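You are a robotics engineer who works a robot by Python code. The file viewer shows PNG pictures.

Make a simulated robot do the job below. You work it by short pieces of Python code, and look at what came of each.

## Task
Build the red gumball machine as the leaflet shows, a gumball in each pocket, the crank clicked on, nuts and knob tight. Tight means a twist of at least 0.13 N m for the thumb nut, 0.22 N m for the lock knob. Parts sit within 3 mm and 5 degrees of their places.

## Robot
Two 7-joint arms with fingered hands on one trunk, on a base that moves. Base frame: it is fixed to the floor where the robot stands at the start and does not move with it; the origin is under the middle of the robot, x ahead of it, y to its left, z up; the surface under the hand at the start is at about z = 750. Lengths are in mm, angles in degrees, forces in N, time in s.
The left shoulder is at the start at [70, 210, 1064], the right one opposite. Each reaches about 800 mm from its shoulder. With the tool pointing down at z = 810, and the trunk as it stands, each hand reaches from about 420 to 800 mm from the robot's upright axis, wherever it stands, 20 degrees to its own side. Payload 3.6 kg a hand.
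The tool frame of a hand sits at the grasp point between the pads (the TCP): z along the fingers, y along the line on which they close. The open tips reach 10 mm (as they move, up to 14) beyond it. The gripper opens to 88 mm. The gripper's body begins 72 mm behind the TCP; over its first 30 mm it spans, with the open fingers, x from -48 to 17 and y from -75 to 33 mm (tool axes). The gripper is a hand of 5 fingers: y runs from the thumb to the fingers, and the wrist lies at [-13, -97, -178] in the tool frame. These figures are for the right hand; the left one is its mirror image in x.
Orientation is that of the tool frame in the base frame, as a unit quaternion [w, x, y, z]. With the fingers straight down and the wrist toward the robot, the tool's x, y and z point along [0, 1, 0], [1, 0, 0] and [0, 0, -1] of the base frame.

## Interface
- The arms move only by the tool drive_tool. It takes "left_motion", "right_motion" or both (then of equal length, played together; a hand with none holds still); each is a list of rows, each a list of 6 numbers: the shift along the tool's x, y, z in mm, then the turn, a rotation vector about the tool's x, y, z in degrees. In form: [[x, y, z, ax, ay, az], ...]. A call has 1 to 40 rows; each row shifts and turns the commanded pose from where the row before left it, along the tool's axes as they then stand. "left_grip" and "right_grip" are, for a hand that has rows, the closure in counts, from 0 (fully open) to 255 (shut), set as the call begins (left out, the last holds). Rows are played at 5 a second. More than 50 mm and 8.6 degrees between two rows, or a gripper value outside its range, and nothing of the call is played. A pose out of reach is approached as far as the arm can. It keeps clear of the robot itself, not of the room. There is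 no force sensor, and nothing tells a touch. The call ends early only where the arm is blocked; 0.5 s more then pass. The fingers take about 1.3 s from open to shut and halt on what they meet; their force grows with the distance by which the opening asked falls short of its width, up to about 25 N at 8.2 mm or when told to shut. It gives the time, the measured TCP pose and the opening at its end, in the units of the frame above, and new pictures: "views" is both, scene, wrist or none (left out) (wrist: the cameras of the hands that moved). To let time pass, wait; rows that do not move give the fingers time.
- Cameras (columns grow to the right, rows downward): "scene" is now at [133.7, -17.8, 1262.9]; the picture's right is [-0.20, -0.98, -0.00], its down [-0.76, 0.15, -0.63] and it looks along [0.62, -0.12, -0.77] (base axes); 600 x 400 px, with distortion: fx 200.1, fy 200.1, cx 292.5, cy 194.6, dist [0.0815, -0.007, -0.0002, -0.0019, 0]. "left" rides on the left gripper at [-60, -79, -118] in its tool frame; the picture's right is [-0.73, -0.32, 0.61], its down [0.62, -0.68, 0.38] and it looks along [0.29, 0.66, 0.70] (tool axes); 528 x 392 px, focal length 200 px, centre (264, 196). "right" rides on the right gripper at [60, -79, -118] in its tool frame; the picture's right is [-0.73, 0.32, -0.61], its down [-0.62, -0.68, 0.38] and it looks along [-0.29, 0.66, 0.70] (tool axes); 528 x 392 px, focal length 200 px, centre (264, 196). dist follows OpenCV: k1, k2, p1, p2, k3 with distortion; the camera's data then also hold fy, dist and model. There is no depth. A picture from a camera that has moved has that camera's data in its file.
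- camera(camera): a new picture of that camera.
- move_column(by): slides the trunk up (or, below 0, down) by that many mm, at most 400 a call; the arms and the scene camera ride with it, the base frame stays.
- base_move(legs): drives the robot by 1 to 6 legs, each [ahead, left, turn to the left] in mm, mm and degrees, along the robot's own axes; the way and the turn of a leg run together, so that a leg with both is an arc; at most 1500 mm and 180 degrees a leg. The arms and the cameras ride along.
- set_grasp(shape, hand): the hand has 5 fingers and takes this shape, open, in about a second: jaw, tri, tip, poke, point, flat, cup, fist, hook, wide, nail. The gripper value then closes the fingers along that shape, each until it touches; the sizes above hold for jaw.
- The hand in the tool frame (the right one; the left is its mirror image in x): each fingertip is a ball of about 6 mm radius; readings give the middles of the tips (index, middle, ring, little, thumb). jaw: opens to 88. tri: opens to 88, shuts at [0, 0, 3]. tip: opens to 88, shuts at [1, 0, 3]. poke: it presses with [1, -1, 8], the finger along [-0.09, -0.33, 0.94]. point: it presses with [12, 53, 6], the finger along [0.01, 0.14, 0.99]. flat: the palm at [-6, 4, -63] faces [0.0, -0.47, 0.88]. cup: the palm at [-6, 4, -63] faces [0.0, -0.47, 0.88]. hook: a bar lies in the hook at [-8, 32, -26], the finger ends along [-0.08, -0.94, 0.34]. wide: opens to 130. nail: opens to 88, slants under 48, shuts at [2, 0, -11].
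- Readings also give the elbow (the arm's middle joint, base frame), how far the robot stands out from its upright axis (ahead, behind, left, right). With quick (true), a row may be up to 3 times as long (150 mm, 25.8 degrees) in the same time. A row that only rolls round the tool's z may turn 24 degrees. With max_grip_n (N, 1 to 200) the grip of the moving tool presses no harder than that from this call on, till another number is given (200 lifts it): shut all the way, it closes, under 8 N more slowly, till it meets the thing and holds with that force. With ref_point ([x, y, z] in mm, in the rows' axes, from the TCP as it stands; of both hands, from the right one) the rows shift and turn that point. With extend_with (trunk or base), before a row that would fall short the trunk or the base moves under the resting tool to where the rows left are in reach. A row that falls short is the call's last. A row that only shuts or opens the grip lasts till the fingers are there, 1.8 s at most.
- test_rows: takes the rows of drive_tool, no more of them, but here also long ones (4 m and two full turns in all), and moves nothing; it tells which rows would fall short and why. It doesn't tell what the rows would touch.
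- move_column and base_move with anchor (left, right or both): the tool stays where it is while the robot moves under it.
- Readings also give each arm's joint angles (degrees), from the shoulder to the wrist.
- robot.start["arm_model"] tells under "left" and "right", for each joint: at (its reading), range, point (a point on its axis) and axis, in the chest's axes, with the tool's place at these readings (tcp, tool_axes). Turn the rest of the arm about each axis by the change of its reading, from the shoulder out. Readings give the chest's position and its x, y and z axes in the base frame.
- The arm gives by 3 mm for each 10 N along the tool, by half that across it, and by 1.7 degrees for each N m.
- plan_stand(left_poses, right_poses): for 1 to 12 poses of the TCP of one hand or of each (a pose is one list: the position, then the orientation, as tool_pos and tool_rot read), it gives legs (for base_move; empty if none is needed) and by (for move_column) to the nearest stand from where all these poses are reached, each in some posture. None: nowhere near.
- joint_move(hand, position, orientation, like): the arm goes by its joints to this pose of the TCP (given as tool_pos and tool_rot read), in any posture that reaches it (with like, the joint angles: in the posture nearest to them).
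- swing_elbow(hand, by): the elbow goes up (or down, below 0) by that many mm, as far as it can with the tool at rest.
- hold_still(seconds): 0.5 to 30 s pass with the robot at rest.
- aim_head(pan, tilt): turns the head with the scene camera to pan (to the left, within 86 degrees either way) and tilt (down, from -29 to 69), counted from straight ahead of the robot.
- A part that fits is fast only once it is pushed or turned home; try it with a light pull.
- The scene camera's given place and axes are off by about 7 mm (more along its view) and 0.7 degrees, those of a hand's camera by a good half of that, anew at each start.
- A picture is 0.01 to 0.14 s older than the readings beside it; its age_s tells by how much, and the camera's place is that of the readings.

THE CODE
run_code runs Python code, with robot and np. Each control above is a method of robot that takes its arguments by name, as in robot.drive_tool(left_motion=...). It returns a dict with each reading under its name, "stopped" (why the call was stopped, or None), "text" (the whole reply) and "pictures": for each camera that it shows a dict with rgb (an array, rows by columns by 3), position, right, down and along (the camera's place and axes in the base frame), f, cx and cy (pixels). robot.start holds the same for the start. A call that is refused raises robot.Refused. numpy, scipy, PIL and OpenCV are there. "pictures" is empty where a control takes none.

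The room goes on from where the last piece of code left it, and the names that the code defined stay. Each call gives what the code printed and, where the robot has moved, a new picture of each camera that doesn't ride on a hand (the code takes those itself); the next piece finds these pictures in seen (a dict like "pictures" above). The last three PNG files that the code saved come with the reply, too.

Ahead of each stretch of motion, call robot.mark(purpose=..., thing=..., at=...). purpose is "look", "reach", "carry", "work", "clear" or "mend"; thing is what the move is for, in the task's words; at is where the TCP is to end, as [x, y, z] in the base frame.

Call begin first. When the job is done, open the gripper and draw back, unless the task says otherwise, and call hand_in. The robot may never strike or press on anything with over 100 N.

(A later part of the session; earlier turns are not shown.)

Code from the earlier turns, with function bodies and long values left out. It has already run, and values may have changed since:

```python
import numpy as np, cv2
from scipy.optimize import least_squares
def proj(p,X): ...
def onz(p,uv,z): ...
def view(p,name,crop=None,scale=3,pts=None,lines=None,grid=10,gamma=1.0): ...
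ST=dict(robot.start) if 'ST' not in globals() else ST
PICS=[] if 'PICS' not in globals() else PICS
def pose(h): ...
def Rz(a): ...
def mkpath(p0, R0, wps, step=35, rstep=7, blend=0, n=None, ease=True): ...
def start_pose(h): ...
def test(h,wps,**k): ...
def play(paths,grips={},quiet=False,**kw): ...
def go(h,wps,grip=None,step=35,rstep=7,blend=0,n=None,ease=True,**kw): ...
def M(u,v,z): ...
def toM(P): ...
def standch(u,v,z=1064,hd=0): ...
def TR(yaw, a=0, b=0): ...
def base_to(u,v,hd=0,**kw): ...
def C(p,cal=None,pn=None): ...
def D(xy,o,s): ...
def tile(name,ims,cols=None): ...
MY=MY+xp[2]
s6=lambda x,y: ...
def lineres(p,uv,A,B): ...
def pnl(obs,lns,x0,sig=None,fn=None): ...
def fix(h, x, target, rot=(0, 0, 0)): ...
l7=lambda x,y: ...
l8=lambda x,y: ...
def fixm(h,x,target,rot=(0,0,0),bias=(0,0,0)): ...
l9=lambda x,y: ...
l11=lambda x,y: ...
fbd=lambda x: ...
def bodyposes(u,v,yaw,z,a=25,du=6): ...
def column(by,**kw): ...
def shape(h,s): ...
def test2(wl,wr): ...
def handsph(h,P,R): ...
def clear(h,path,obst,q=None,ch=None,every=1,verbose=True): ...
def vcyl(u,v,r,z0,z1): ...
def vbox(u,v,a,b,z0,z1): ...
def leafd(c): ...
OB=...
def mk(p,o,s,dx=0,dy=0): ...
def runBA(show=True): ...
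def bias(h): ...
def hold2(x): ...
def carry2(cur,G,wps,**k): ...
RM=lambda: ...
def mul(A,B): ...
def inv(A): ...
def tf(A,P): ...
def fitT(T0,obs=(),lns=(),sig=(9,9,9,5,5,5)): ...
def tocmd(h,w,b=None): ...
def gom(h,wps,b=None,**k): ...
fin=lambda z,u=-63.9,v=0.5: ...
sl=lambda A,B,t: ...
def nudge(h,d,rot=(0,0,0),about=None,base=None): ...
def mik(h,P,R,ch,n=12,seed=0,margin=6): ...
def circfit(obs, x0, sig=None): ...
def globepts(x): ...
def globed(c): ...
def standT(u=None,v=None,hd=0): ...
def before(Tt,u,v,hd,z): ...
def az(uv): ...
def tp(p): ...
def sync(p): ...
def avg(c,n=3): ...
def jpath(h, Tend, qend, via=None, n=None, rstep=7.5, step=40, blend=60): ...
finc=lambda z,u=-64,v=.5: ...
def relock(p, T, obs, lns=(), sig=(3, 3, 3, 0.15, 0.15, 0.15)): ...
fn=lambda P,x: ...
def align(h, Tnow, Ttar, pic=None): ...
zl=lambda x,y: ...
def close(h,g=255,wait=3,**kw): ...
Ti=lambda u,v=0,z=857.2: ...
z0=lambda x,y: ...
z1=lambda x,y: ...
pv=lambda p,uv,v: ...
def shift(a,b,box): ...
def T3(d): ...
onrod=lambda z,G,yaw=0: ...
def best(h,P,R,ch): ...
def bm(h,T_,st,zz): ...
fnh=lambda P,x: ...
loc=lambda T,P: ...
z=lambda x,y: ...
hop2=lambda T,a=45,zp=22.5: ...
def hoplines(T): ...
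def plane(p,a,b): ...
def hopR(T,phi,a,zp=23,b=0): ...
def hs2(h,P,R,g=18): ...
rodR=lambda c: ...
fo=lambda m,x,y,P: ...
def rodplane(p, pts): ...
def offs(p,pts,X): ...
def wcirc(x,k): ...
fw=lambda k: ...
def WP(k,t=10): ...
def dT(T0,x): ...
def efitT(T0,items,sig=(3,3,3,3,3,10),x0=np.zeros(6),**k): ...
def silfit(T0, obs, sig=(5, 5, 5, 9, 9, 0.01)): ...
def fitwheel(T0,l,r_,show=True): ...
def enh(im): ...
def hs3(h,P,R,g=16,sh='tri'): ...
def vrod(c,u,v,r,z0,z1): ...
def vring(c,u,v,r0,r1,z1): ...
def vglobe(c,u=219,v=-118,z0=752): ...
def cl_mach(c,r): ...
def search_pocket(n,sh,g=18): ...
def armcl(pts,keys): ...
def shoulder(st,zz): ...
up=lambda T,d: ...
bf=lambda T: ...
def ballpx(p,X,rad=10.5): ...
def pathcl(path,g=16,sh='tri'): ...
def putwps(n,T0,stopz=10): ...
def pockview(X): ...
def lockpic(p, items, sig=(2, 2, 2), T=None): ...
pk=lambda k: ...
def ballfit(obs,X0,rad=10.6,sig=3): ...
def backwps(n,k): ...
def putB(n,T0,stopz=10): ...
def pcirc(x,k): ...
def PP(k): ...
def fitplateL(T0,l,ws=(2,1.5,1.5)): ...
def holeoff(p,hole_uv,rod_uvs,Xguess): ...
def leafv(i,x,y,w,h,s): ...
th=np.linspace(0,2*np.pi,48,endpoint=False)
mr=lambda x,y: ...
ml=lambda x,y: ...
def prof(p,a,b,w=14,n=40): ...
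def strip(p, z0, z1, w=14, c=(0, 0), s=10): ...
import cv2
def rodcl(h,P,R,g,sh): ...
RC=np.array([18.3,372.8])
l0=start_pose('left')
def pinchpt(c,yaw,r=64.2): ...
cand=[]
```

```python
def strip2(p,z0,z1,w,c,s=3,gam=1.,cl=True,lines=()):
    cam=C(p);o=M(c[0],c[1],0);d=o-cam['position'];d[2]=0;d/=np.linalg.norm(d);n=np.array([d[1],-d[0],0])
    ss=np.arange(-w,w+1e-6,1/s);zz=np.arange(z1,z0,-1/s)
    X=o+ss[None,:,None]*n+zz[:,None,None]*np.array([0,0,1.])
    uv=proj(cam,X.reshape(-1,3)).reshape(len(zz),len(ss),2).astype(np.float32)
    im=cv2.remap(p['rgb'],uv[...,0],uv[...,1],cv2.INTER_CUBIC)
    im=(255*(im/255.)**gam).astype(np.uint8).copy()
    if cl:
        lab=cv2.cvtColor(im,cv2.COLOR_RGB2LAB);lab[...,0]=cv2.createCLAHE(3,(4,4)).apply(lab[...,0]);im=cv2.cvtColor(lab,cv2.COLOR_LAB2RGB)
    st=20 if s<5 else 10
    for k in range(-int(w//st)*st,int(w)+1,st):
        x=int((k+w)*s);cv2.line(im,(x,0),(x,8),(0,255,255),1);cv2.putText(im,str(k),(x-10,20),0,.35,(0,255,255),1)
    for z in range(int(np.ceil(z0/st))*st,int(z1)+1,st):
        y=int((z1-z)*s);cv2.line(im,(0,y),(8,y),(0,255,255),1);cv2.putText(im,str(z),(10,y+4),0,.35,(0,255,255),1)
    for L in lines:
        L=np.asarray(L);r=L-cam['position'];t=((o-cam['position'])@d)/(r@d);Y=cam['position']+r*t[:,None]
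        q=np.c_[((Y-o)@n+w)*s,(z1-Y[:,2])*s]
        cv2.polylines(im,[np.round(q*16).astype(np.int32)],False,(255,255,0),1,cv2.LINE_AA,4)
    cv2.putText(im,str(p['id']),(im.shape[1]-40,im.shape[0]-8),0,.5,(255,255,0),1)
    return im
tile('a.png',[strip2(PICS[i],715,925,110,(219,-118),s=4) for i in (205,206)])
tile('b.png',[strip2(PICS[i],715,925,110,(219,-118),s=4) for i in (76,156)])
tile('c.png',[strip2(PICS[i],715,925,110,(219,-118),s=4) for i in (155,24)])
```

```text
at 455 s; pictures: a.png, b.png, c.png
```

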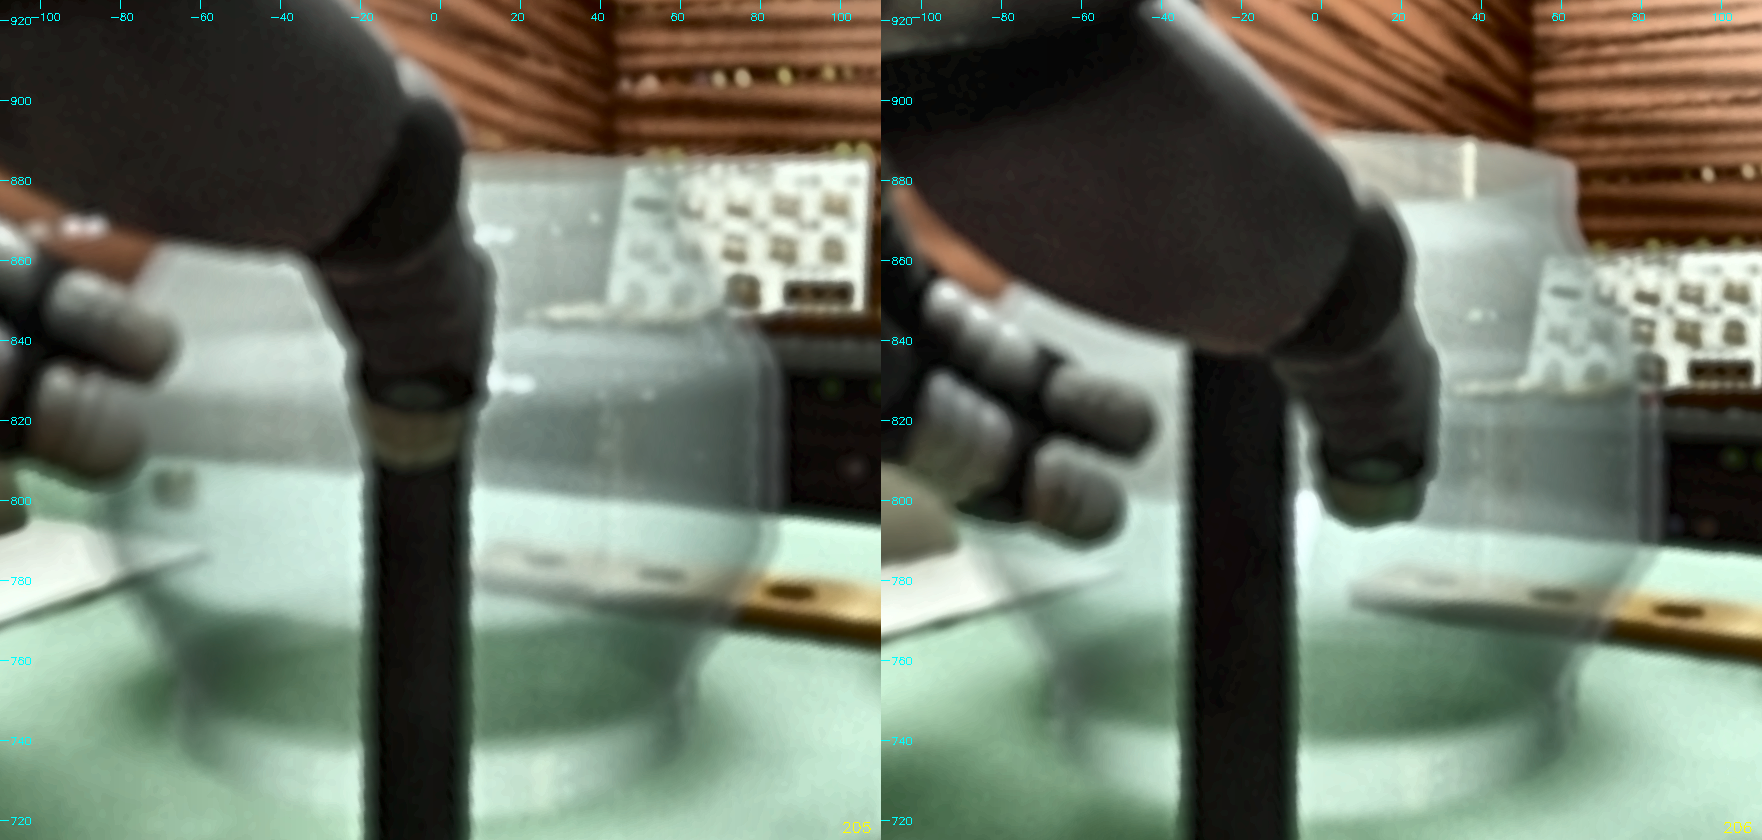

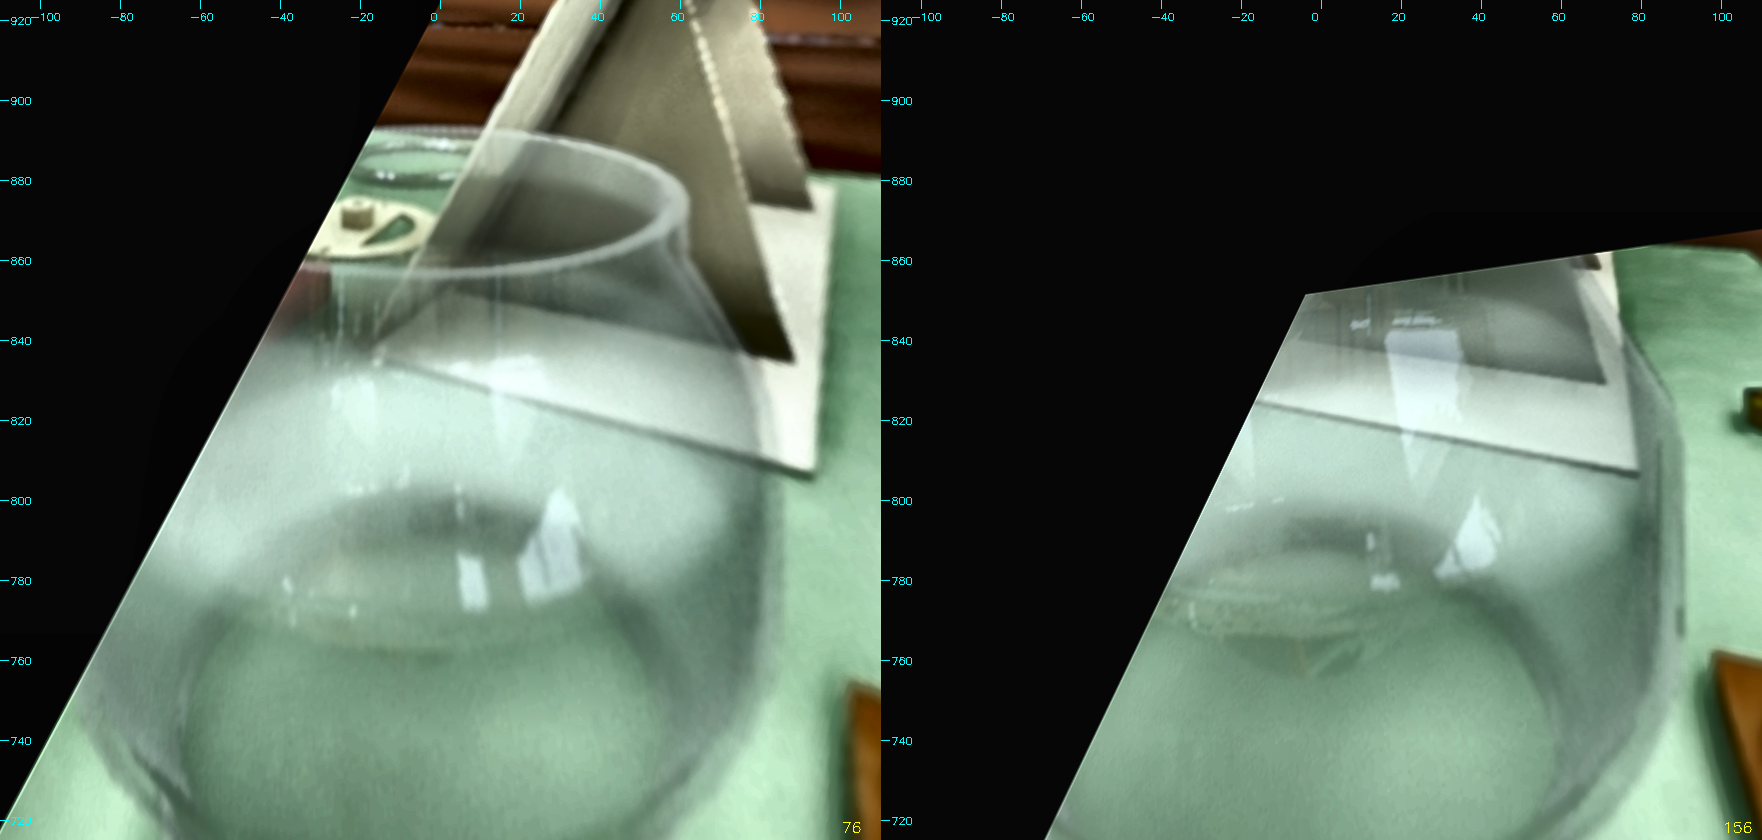

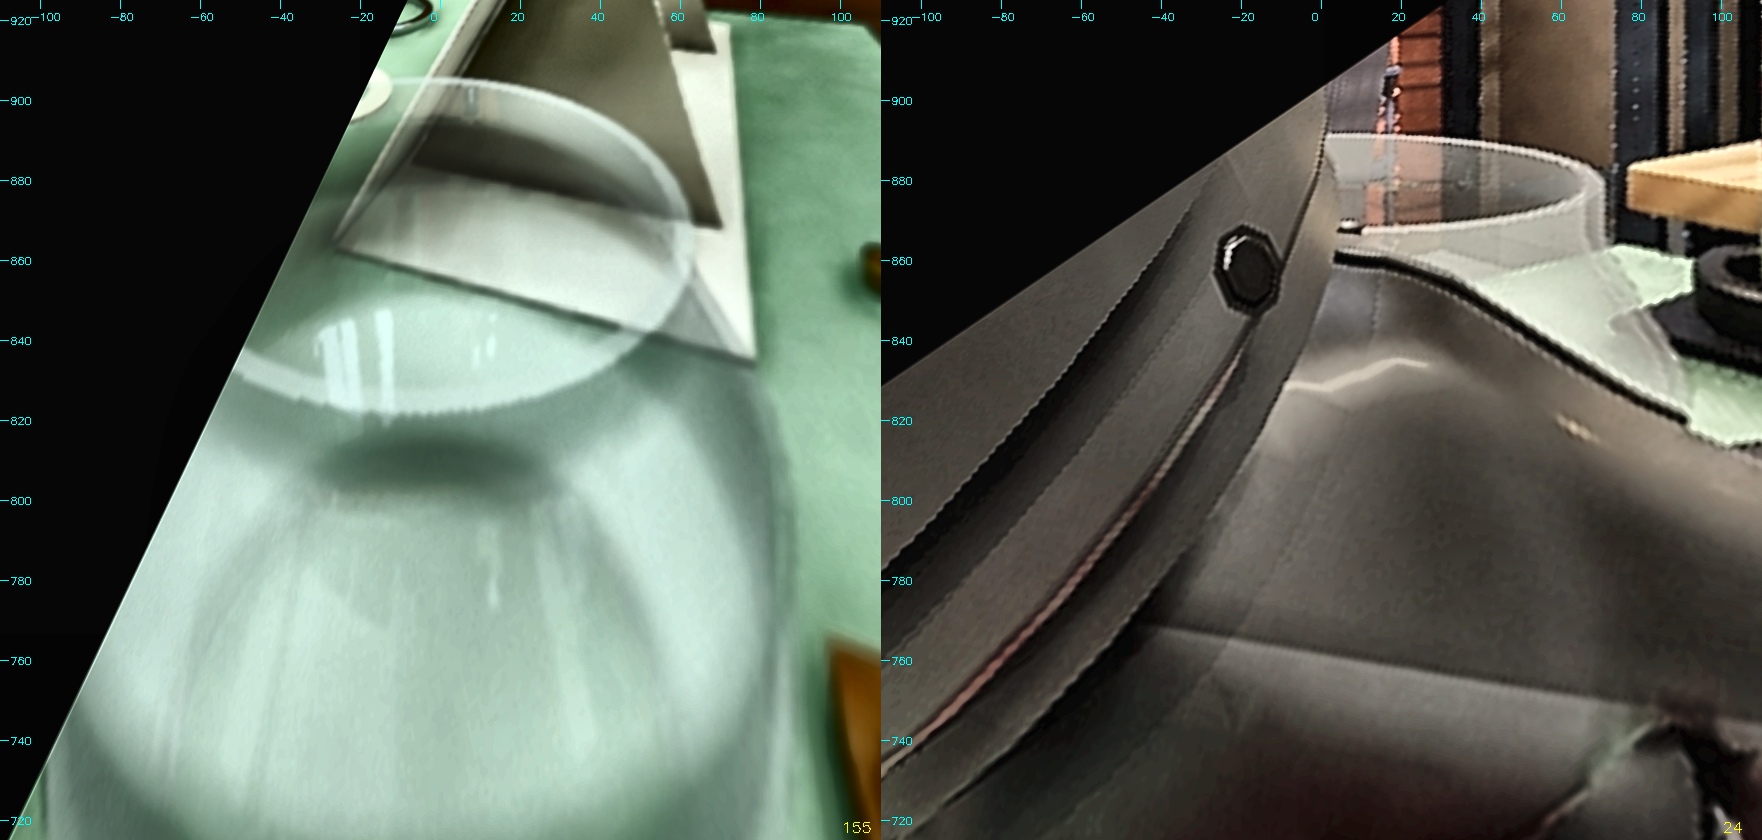

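```python
def after(T,u,v,hd,z=None):
    P,R=mul(mul(standT(u,v,hd),inv(standT())),T);return (P+[0,0,0 if z is None else z-ST['chest position'][2]],R)
r0=start_pose('right')
S1=(-490,-150,15)
Rret=Rz(-12)@r0[1]
wr=[(r0[0]+Rz(MY)@[-40,0,6],r0[1]),(M(-75,-165,1055),Rret)]
par=mkpath(*r0,wr,blend=25,step=25)
print(test('right',wr),[rodcl('right',P,R,21,'tri') for P,R in par[:5]])
clear('right',par,{k:OB[k] for k in ['rod','rodR','hop','globe','stub','block']})
for f in(.33,.66,1):
    s=np.array([-502.6,-20,0])*(1-f)+f*np.array(S1)
    print('L',toM(after(l0,*s)[0]).round(),'R',toM(after(wr[-1],*s)[0]).round(),rodcl('left',*after(l0,*s),24,'tip'))
ch1=standch(S1[0],S1[1],1285,S1[2]);l1=after(l0,*S1)
for yaw,yaw2 in [(30,0),(45,0),(30,10),(15,0)]:
    t=pinchpt(RC,yaw);t2=pinchpt((0,0),yaw2)
    w=[(M(-35,200,1030),sl(l1[1],TR(yaw),.45)),(M(t[0],t[1],830),TR(yaw)),(M(t[0],t[1],765),TR(yaw))]
    w2=[(M(t[0],t[1],850),TR(yaw)),(M(-60,200,1090),TR((yaw+yaw2)/2)),(M(t2[0],t2[1]+90,1140),TR(yaw2)),(M(t2[0],t2[1],1140),TR(yaw2)),(M(t2[0],t2[1],945),TR(yaw2))]
    pa=mkpath(*l1,w,blend=40);pb=mkpath(*w[-1],w2,blend=30)
    print(yaw,t.round(1),len(pa),len(pb))
    clear('left',pa+pb,{k:OB[k] for k in ['rod','rodL','leaf','hop','body','wall','table']},ch=ch1)
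```

```text
every row is in reach
right fingertips at the last pose, as now bent (base frame): [[284.0, -149.0, 1046.0], [295.0, -151.0, 1056.0], [263.0, -152.0, 1109.0], [266.0, -155.0, 1119.0], [281.0, -169.0, 1052.0]] [{'rod': (9.5, 4), 'L': (17.3, 5), 'R': (17.4, 17)}, {'rod': (19.9, 4), 'L': (31.1, 4), 'R': (31.8, 16)}, {'rod': (27.2, 4), 'L': (49.8, 4), 'R': (37.6, 16)}, {'rod': (36.4, 4), 'L': (70.8, 5), 'R': (43.0, 4)}, {'rod': (53.8, 4), 'L': (92.6, 5), 'R': (38.2, 4)}]
right rows 10 ikerr 6.6 {'rod': (9, 0, 'hand7'), 'rodR': (5, 0, 'hand3'), 'hop': (115, 0, 'hand0'), 'globe': (227, 0, 'hand3'), 'stub': (313, 2, 'fore'), 'block': (313, 3, 'fore')} q [ 51  69 -71 141  31 -47  -7]
L [  22.  106. 1130.] R [ -60. -171. 1055.] {'rod': (69.3, 2), 'L': (69.4, 0), 'R': (135.7, 2)}
L [   9.  108. 1130.] R [ -48. -176. 1055.] {'rod': (69.5, 2), 'L': (67.7, 0), 'R': (135.7, 2)}
L [  -7.  107. 1130.] R [ -40. -180. 1055.] {'rod': (70.6, 2), 'L': (66.8, 0), 'R': (135.7, 2)}
30 [-37.3 340.7] 21 24
left rows 45 ikerr 0.3 {'rod': (17, 44, 'hand0'), 'rodL': (20, 41, 'hand2'), 'leaf': (158, 20, 'hand0'), 'hop': (34, 44, 'hand1'), 'body': (38, 44, 'hand1'), 'wall': (107, 7, 'fore'), 'table': (3, 20, 'hand3')} q [  81   30 -113  117   30  -66   92]
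45 [-27.1 327.4] 23 24
left rows 47 ikerr 0.3 {'rod': (17, 46, 'hand0'), 'rodL': (20, 43, 'hand2'), 'leaf': (151, 22, 'hand0'), 'hop': (34, 46, 'hand1'), 'body': (38, 46, 'hand1'), 'wall': (108, 7, 'fore'), 'table': (3, 22, 'hand3')} q [  78   31 -109  117   30  -68   89]
30 [-37.3 340.7] 21 24
left rows 45 ikerr 0.3 {'rod': (17, 44, 'hand0'), 'rodL': (28, 44, 'hand2'), 'leaf': (158, 20, 'hand0'), 'hop': (34, 44, 'hand1'), 'body': (38, 44, 'hand1'), 'wall': (107, 7, 'fore'), 'table': (3, 20, 'hand3')} q [  87   22 -119  116   34  -71  108]
15 [-43.7 356.2] 19 24
left rows 43 ikerr 0.3 {'rod': (17, 42, 'hand0'), 'rodL': (20, 39, 'hand2'), 'leaf': (163, 18, 'hand0'), 'hop': (34, 42, 'hand1'), 'body': (38, 42, 'hand1'), 'wall': (107, 8, 'fore'), 'table': (3, 18, 'hand3')} q [  89   27 -121  117   31  -62  100]
at 455 s; pictures: scene
```

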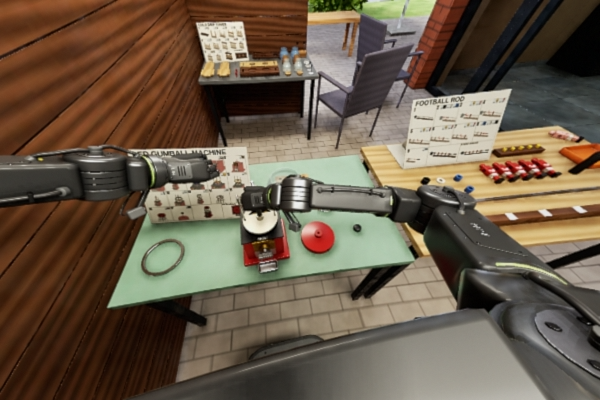

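```python
wr=[(r0[0]+Rz(MY)@[-38,0,6],r0[1]),(M(-42,-170,1048),Rz(-8)@r0[1])]
print(test('right',wr))
robot.mark(purpose='clear',thing='sleeve',at=[float(x) for x in wr[-1][0]])
ph=(r0[0]+Rz(MY)@[-3,0,0],r0[1])
par=[ph,ph,ph]+mkpath(*ph,wr,blend=22,step=25)
print([min(v[0] for v in rodcl('right',P,R,21,'tri').values()) for P,R in par])
r_=play({'right':par},{'right':168})
pl=avg('left');pr=avg('right')
tile('a.png',[strip(pr,900,1115,60,s=4),strip(pl,900,1115,60,s=4)])
```

```text
every row is in reach
right fingertips at the last pose, as now bent (base frame): [[315.0, -160.0, 1039.0], [326.0, -161.0, 1049.0], [294.0, -165.0, 1102.0], [298.0, -167.0, 1112.0], [313.0, -180.0, 1045.0]]
[5.6, 5.6, 5.6, 10.2, 20.4, 23.2, 30.8, 24.6, 32.1, 48.4, 67.3, 85.0, 91.7]
right pos [ 315.3 -167.4 1047. ] gap 28.1 q [52.9, 67.7, -72.2, 134.9, 36.5, -40.4, -15.4] elb [-15.1, -448.7, 1209.3] chestz 1287.7 t 457.6
   meas-cmd [-1.23  1.4  -1.  ] rot [-0.   -0.04  0.35]
right right of the strip = [ 0.8  -0.61  0.  ] x=0 at px 240
left right of the strip = [-0.91 -0.4   0.  ] x=0 at px 240
at 458 s; pictures: scene, a.png
```

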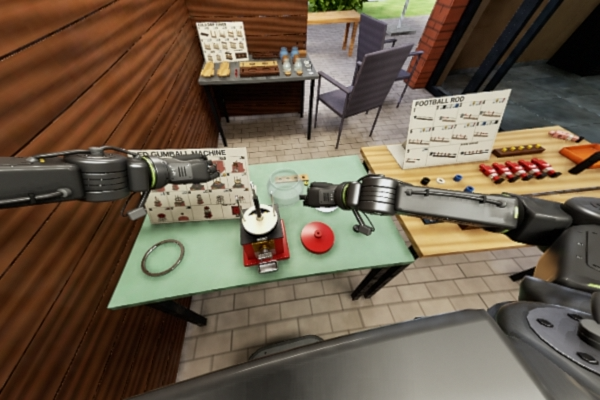

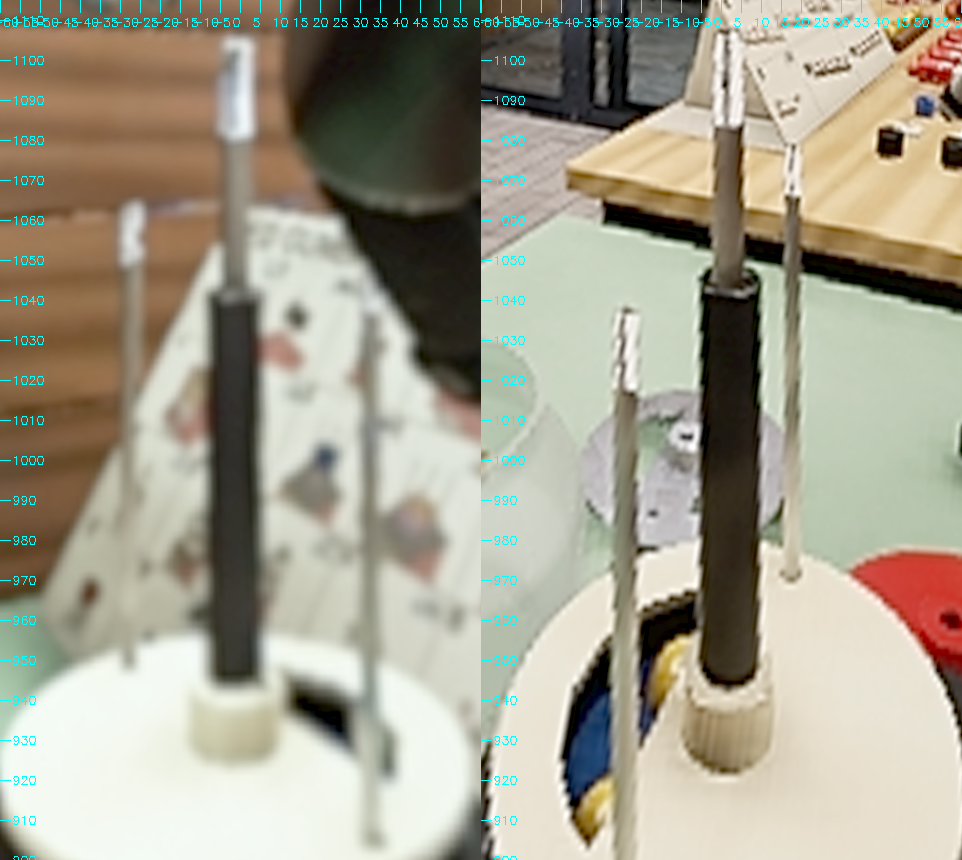

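```python
t=pinchpt(RC,20)
robot.mark(purpose='reach',thing='chrome ring',at=[float(x) for x in M(t[0],t[1],765)])
r_=base_to(*S1)
print(toM(pose('left')[0]),toM(pose('right')[0]))
pl=avg('left');pr=avg('right')
tile('a.png',[strip(pr,900,1115,60,s=4),strip(pl,900,1115,60,s=4)])
```

```text
base at [-491.13 -153.41    0.  ] 14.948997960224382 None [552.0, 267.0, 512.0, 551.0]
[  -5.22  105.03 1129.7 ] [  -8.13 -179.81 1047.5 ]
right right of the strip = [ 0.92 -0.4   0.  ] x=0 at px 240
left right of the strip = [-0.75 -0.66  0.  ] x=0 at px 240
at 459 s; pictures: scene, a.png
```

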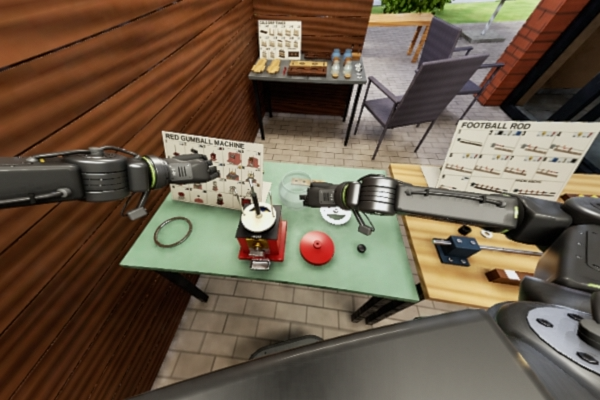

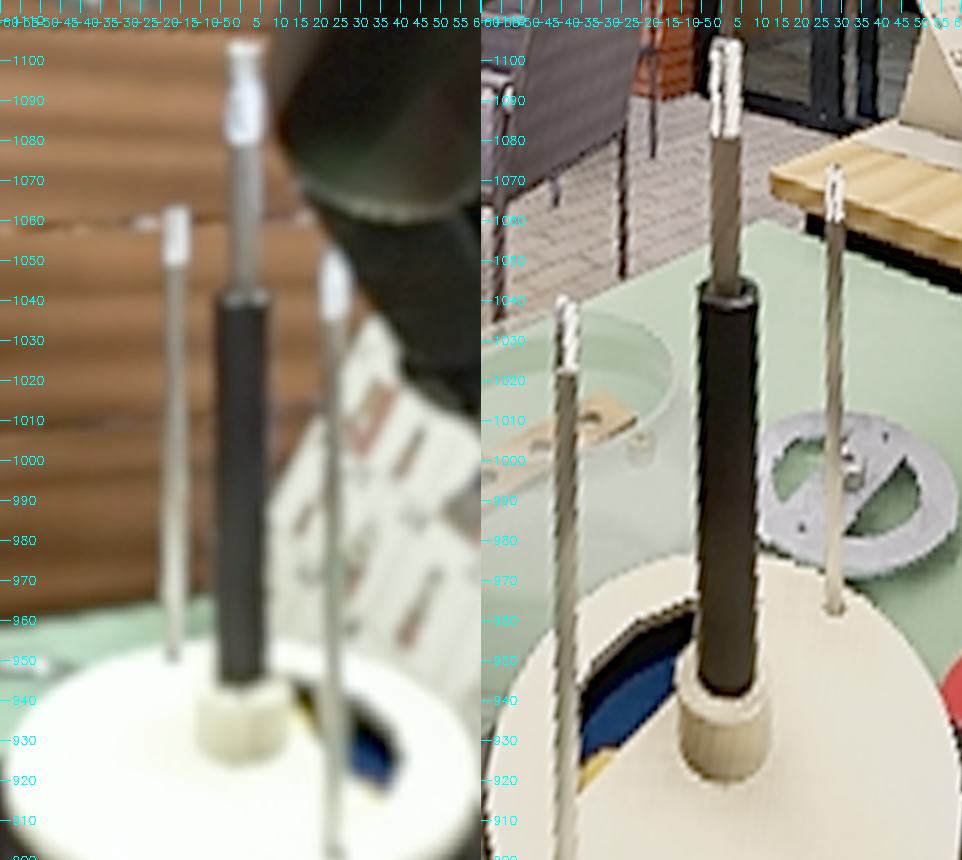

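```python
yaw=20;t=pinchpt(RC,yaw)
l1=start_pose('left')
w=[(M(-35,200,1030),sl(l1[1],TR(yaw),.45)),(M(t[0],t[1],850),TR(yaw)),(M(t[0],t[1],795),TR(yaw))]
print(test('left',w+[(M(t[0],t[1],745),TR(yaw))]))
pa=mkpath(*l1,w,blend=40)
clear('left',pa,{k:OB[k] for k in ['rod','rodL','leaf','hop','body','wall','table']})
shape('left','nail')
r_=play({'left':pa},{'left':195})
print(ST['left_fingertips'])
pl=avg('left')
RING=lambda r,z:np.c_[r*np.cos(np.r_[th,0]),r*np.sin(np.r_[th,0]),0*np.r_[th,0]+z]
view(pl,'c.png',scale=3,lines=[M(*RC,751.7)+RING(64.2,3.2)])
```

```text
every row is in reach
left fingertips at the last pose, as now bent (base frame): [[435.0, 348.0, 743.0], [408.0, 351.0, 786.0], [403.0, 364.0, 793.0], [400.0, 374.0, 798.0], [390.0, 341.0, 744.0]]
left rows 19 ikerr 0.3 {'rod': (63, 0, 'hand0'), 'rodL': (51, 1, 'hand0'), 'leaf': (166, 18, 'hand0'), 'hop': (160, 7, 'hand0'), 'body': (165, 7, 'hand0'), 'wall': (110, 7, 'fore'), 'table': (33, 18, 'hand3')} q [  65   49 -114   66   33  -19   77]
left nail [[-0.3, 48.6, 1.9], [7.5, -2.7, -40.3], [20.8, -6.1, -46.4], [31.3, -7.2, -52.5], [0.1, -47.8, 1.8]] 84.1
left pos [413.6 342.4 795.4] gap 21.6 q [64.5, 49.0, -113.3, 67.2, 32.1, -19.0, 78.1] elb [110.3, 373.4, 1185.3] chestz 1288.5 t 464.8
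   meas-cmd [ 0.86 -0.68  0.4 ] rot [ 0.07  0.09 -0.02]
[[-2.2, 15.5, -10.3], [7.1, -2.7, -38.4], [20.9, -5.3, -46.2], [31.2, -6.9, -51.9], [-2.3, -16.9, -12.6]]
at 465 s; pictures: scene, c.png
```

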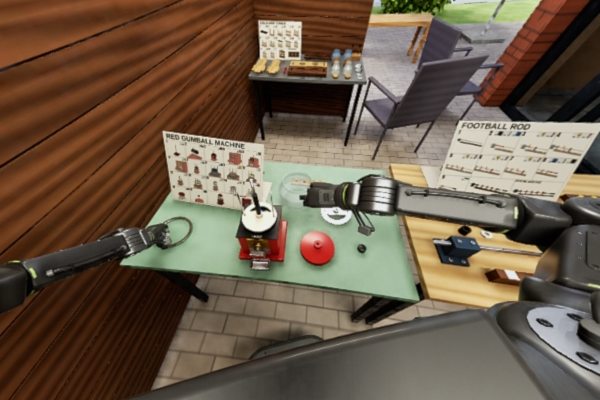

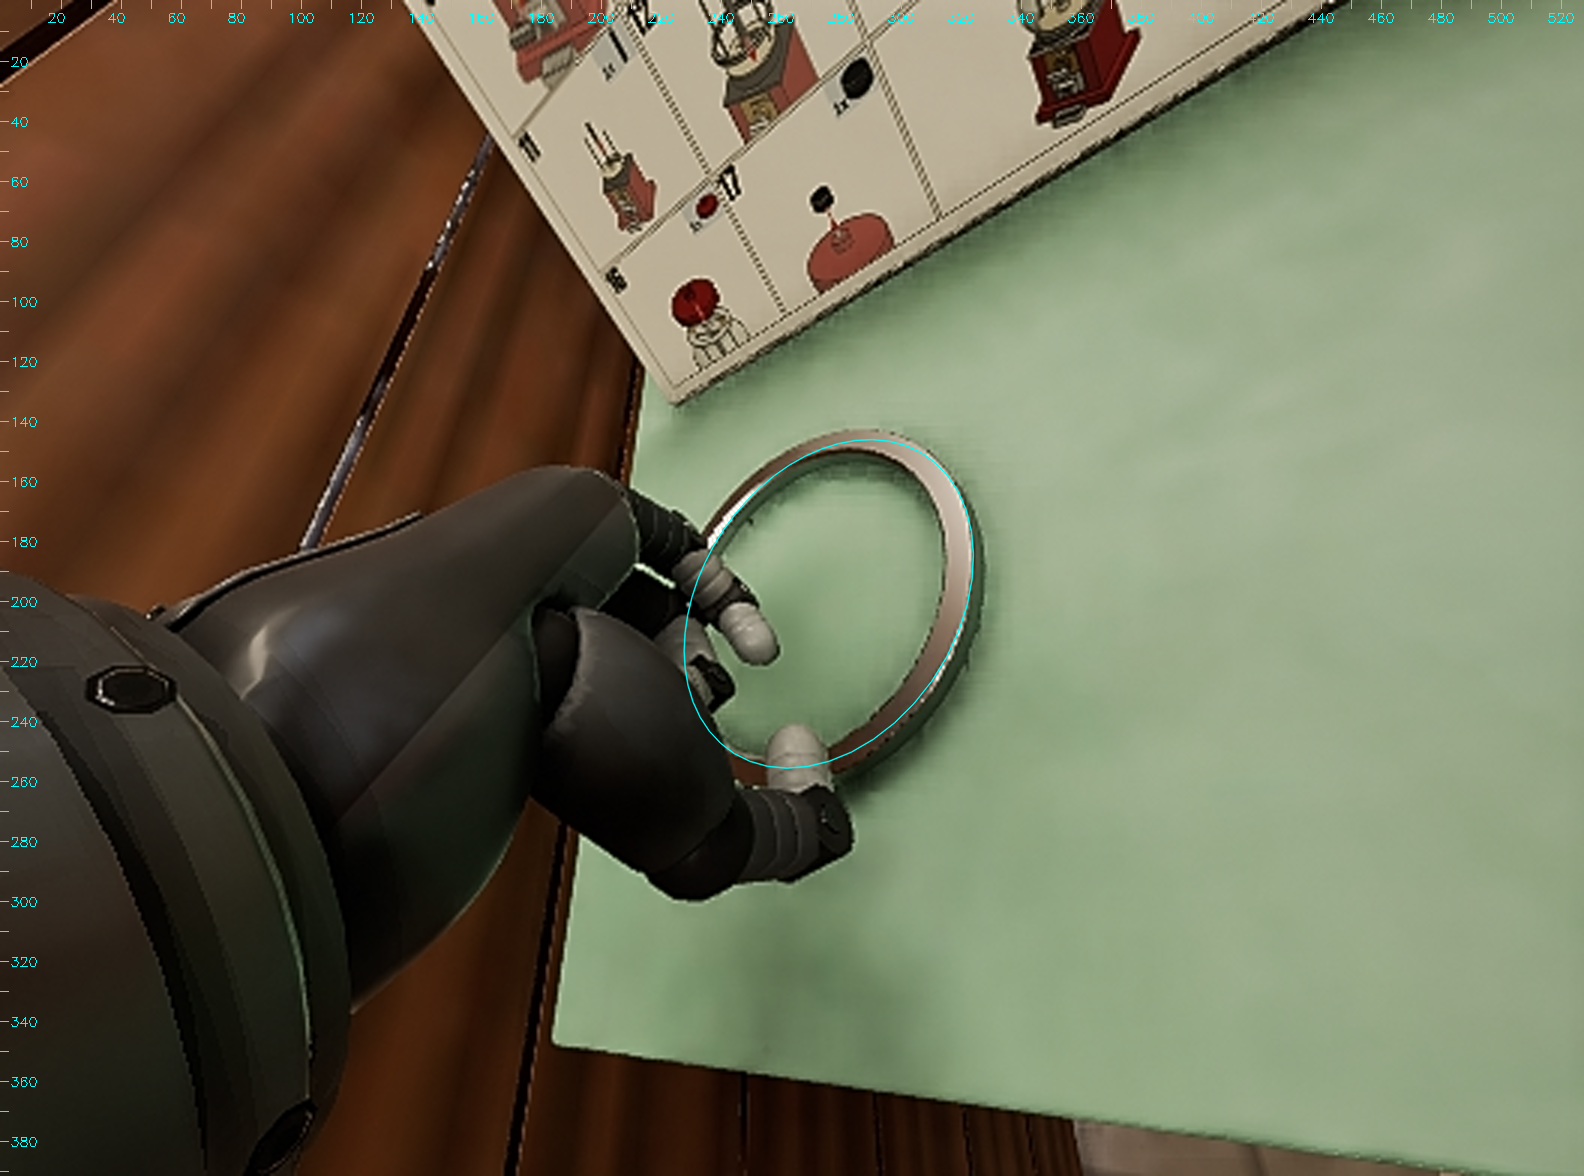

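```python
view(pl,'c.png',crop=(215,130,345,280),scale=8,gamma=.8)
```

```text
(items, x0, sig=None, ws=(4, 3, 2, 1.5, 1.5), verbose=True)
(obs, x0, sig=None)
at 465 s; pictures: c.png
```

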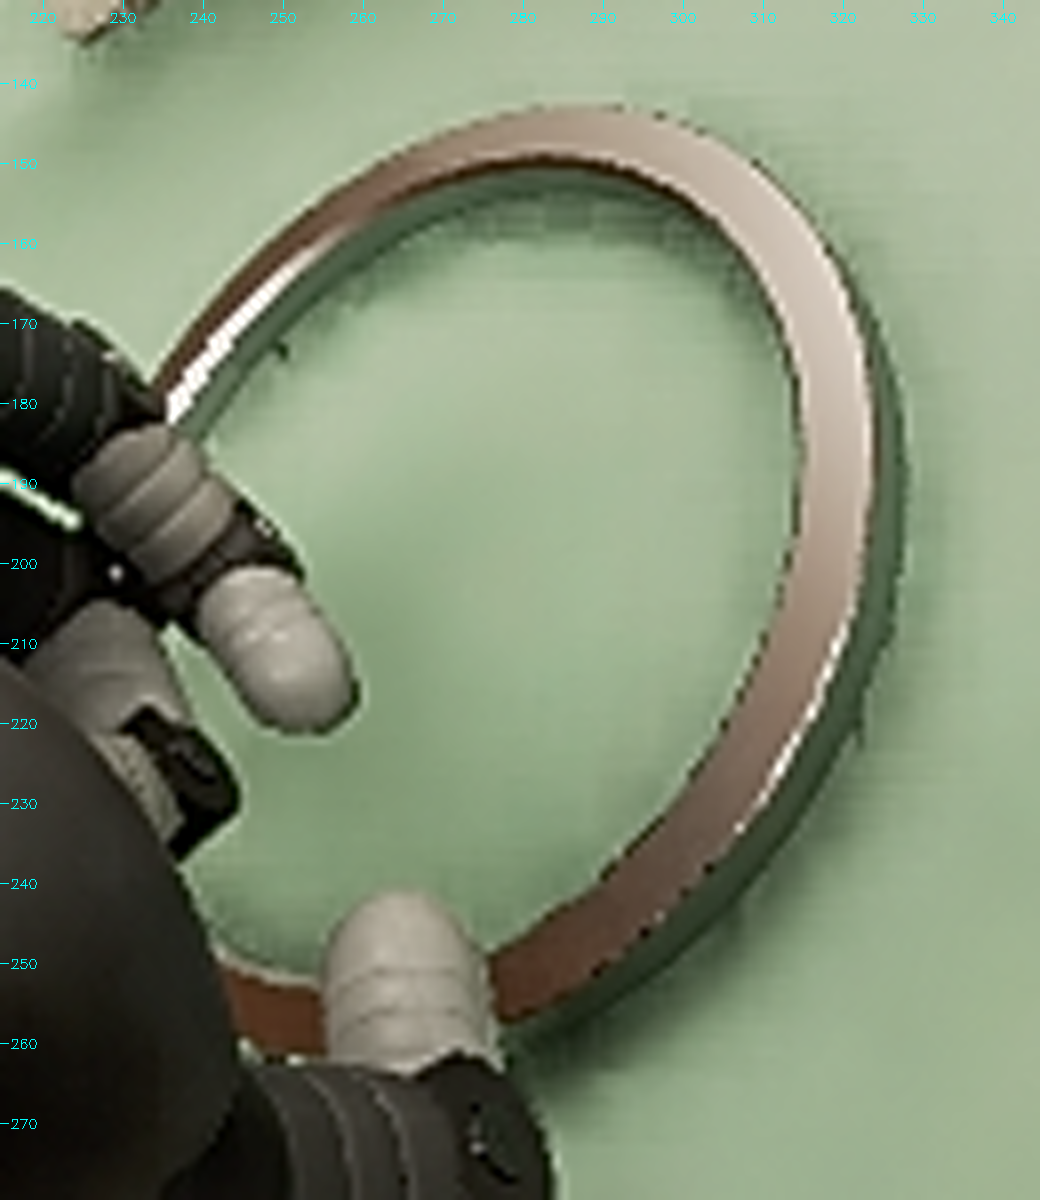

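```python
m=lambda L:[D(q,(215,130),8) for q in L]
ot=m([(160,378),(240,277),(340,190),(450,127),(580,104),(700,127),(790,195),(850,290),(878,430),(865,580),(820,720),(740,840),(640,940),(530,1015),(300,1057)])
it=m([(200,392),(280,297),(370,220),(460,180),(550,167),(650,182),(730,232),(785,330),(803,450),(782,600),(730,712),(650,828),(570,902),(500,945),(300,975),(230,950)])
ob=m([(905,450),(898,600),(858,740),(780,850),(690,940),(570,1025)])
ib=m([(210,435),(290,330),(400,240),(500,200)])
def f(x):
    u,v,h,ro,ri=x;r=[]
    for uv,z,rr in((ot,751.7+h,ro),(it,751.7+h,ri),(ob,751.7,ro),(ib,751.7,ri)):
        P=toM(onz(C(pl),np.array(uv),z));r.append(np.hypot(P[:,0]-u,P[:,1]-v)-rr)
    return np.concatenate(r)
o=least_squares(f,[18,373,6.5,68.5,60]);print(o.x,f(o.x).round(1))
print(toM(pose('left')[0]),toM(start_pose('left')[0]))
```

```text
[ 16.18 371.     7.19  68.38  58.64] [ 0.9  0.4  0.3  1.   0.1 -0.2 -0.8 -0.7 -0.7 -0.4  0.3 -0.2 -0.6 -0.3 -0.2 -1.1 -1.4  0.  -0.2 -0.5  0.1  0.7  0.3  0.1  0.3 -0.1  0.2  0.4  0.4  0.   0.
 -0.5  0.3  1.4  0.3 -0.4 -0.1  0.1 -0.   0.5  0.1]
[-42.44 349.6  794.8 ] [-42.03 350.84 795.  ]
at 465 s; pictures: none, as the robot has not moved
```

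```python
RC=np.array([16.2,371.0]);RI,RO,RH=58.6,68.4,7.1
P=M(-43.4,352.3,745.8);R0=start_pose('left')[1]
robot.mark(purpose='reach',thing='chrome ring',at=[float(x) for x in P])
r_=go('left',[(P+[0,0,10],R0,3),(P,R0,3)],ease=False)
print(ST['left_fingertips'])
pl=avg('left')
view(pl,'c.png',crop=(215,130,385,300),scale=6,gamma=.8,lines=[M(*RC,751.7)+RING(RO,RH),M(*RC,751.7)+RING(RI,RH)])
T=pose('left');print([toM(T[0]+T[1]@np.array(t)).round(1) for t in ST['left_fingertips']])
```

```text
left pos [411.6 343.2 745.9] gap 21.6 q [56.2, 42.0, -109.7, 53.5, 29.7, -12.9, 79.2] elb [118.1, 346.2, 1144.6] chestz 1288.5 t 468.6
   meas-cmd [-0.07 -1.56  0.1 ] rot [ 0.07  0.09 -0.02]
[[-2.2, 15.5, -10.3], [7.1, -2.7, -38.4], [20.9, -5.3, -46.2], [31.2, -6.9, -51.9], [-2.3, -16.9, -12.6]]
[array([-27.2, 353.8, 756.6]), array([-47.4, 356.3, 784.7]), array([-54.6, 368.4, 792.5]), array([-59.6, 377.6, 798.2]), array([-57.6, 342.6, 758.9])]
at 469 s; pictures: scene, c.png
```

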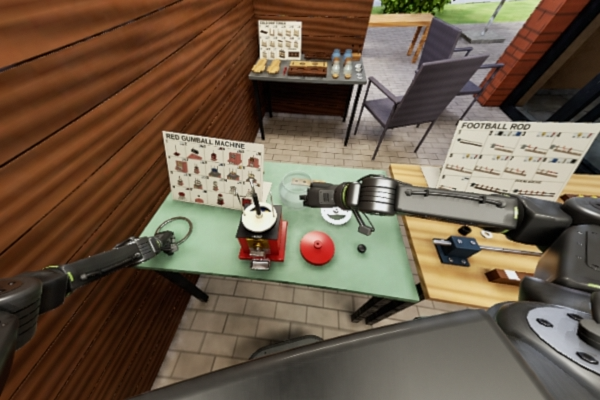

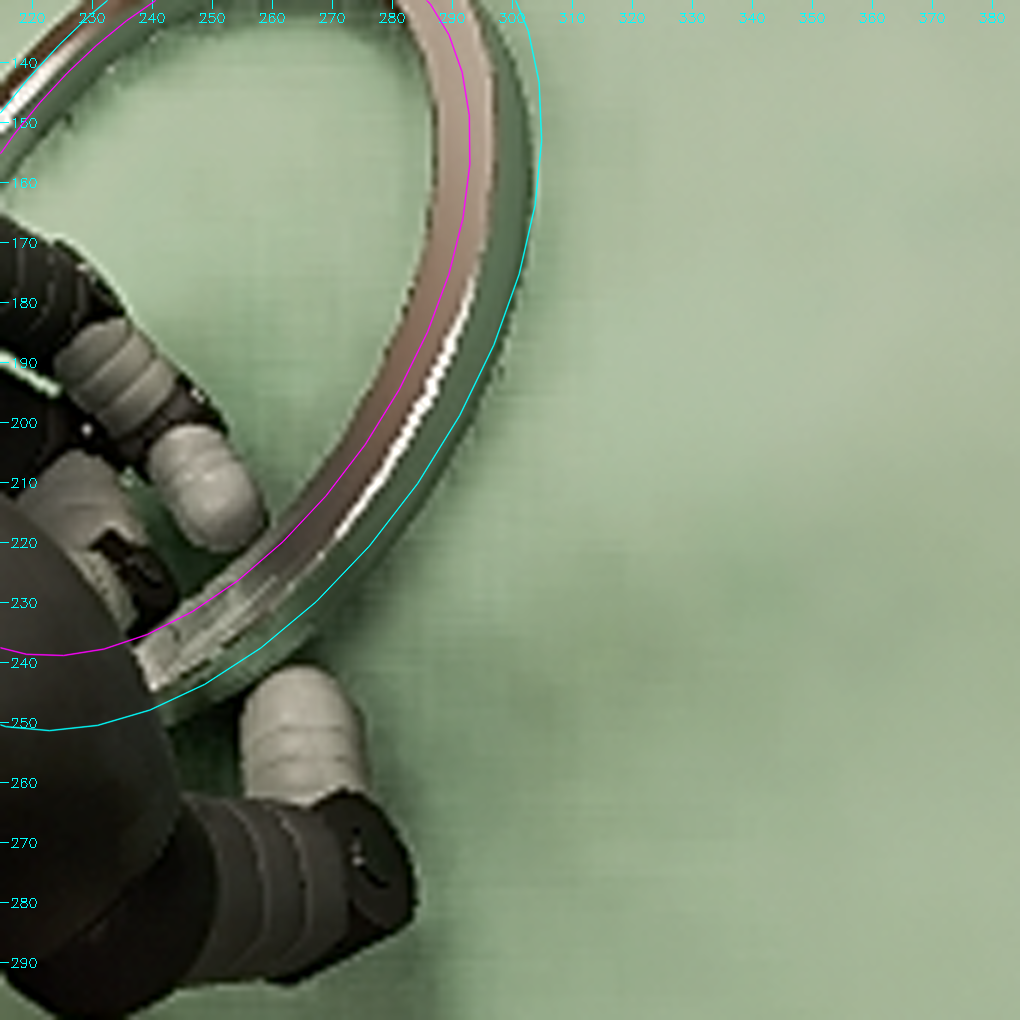

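```python
pl0=[PICS[i] for i in range(pl['id']-1,pl['id'])][0];print(pl0['id'],pl0['cam'],toM(C(pl0)['position']),toM(C(pl)['position']),toM(pose('left')[0]))
view(pl,'c.png',crop=(180,100,320,270),scale=7,gamma=.8)
```

```text
227 left [-95.71 262.61 911.76] [-95.87 263.49 863.16] [-42.49 350.54 746.29]
at 469 s; pictures: c.png
```

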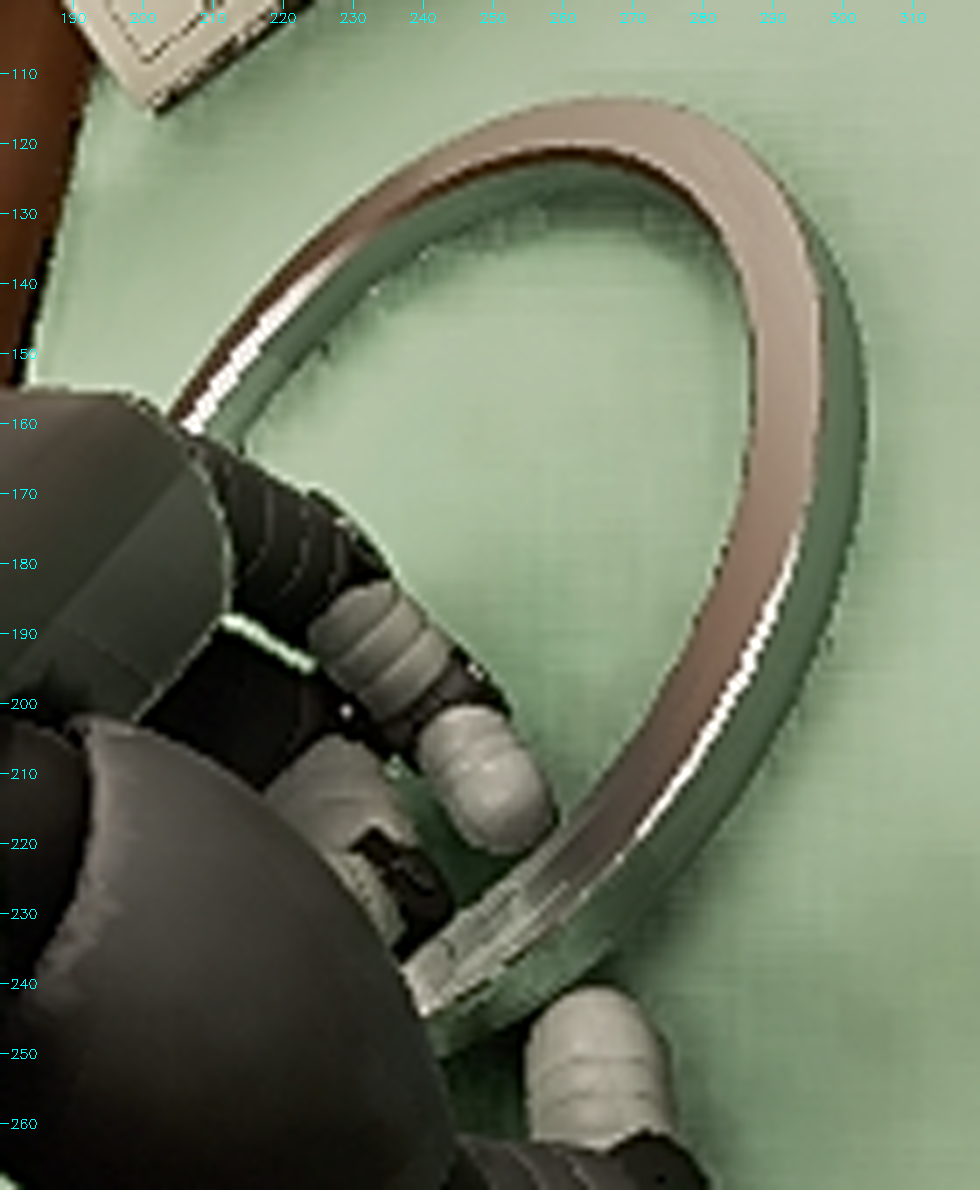

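```python
m=lambda L:[D(q,(180,100),7) for q in L]
ot2=m([(175,400),(260,290),(370,190),(490,122),(610,97),(710,124),(780,190),(820,290),(822,420),(795,560),(740,700),(650,835),(540,932),(430,1012)])
it2=m([(215,420),(310,290),(400,220),(480,178),(570,162),(650,178),(710,220),(745,290),(753,400),(735,520),(690,640),(610,770),(520,870),(440,935)])
ob2=m([(865,420),(850,560),(800,700),(720,830),(630,930),(540,1000),(450,1050)])
ib2=m([(245,445),(330,335),(420,255),(520,210)])
def f(x):
    u,v,h,ro,ri,z0=x;r=[]
    for p,sets in((pl0,(ot,it,ob,ib)),(pl,(ot2,it2,ob2,ib2))):
      for uv,z,rr in zip(sets,(z0+h,z0+h,z0,z0),(ro,ri,ro,ri)):
        P=toM(onz(C(p),np.array(uv),z));r.append(np.hypot(P[:,0]-u,P[:,1]-v)-rr)
    return np.concatenate(r)
o=least_squares(f,[18,373,6.5,68.5,60,751.7]);print(o.x,f(o.x).round(1))
T=pose('left');print(proj(C(pl),np.array([T[0]+T[1]@np.array(t) for t in ST['left_fingertips']])))
print(pl.get('age_s'),pl.keys())
```

```text
[ 14.   369.02   7.7   66.93  57.37 754.3 ] [ 0.7  0.3  0.3  1.   0.2  0.  -0.5 -0.4 -0.4 -0.1  0.6  0.  -0.3 -0.2 -0.1 -1.2 -1.4  0.  -0.1 -0.3  0.3  0.9  0.6  0.4  0.6  0.2  0.5  0.6  0.6  0.1  0.1
 -0.4  0.3  1.3  0.2 -0.5 -0.2  0.8  0.7  1.1  0.7  2.9  2.1  1.   0.2 -0.4 -1.  -1.  -0.7 -0.9 -0.4  0.2 -0.  -1.7 -1.4 -3.4 -0.4 -1.  -0.7 -0.9 -0.5  0.4
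  0.6  0.2  0.5  0.5  0.4  0.4  0.7 -0.4  0.3  0.5  0.3 -0.1 -0.6 -0.6 -1.2 -0.6  0.3 -0.7]
[[250.49 214.31]
 [218.95 230.58]
 [195.26 243.7 ]
 [176.94 253.47]
 [262.25 249.44]]
0.052 dict_keys(['position', 'right', 'down', 'along', 'f', 'cx', 'cy', 'age_s', 'rgb', 'cam', 'st', 'id'])
at 469 s; pictures: none, as the robot has not moved
```

```python
r_=close('left',wait=1,max_grip_n=8)
plA=avg('left')
P,R=nudge('left',(0,0,25))
t2=pinchpt((0,0),0)
robot.mark(purpose='carry',thing='chrome ring',at=[float(x) for x in M(t2[0],t2[1],925)])
r_=go('left',[(P,R)],n=4,ease=False)
print(ST['left_fingertips'])
pl=avg('left');ps=avg('scene')
tile('a.png',[view(plA,'x.png',crop=(170,90,330,270),scale=5,gamma=.8),view(pl,'x.png',crop=(170,90,330,270),scale=5,gamma=.8)])
```

```text
left pos [411.2 343.6 745.9] gap 4.2 q [56.1, 42.1, -109.5, 53.5, 29.4, -12.9, 79.3] elb [112.8, 343.5, 1142.9] chestz 1288.5 t 470.8
   meas-cmd [-0.47 -1.16  0.1 ] rot [ 0.16  0.01 -0.02]
[[-2.7, 6.9, -9.4], [7.3, -3.2, -47.3], [19.8, -6.2, -53.2], [30.5, -6.3, -59.0], [-1.9, -10.1, -12.5]]
left pos [411.3 343.1 771.2] gap 3.5 q [59.6, 46.2, -110.2, 61.2, 30.6, -16.6, 78.0] elb [109.3, 364.5, 1163.2] chestz 1288.5 t 472.1
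   meas-cmd [-0.37 -1.66  0.4 ] rot [ 0.24  0.1  -0.02]
[[-2.7, 6.9, -9.4], [6.8, -2.4, -48.4], [22.1, -3.4, -54.6], [30.8, -4.3, -60.6], [-1.9, -10.1, -12.5]]
at 472 s; pictures: scene, x.png, a.png
```

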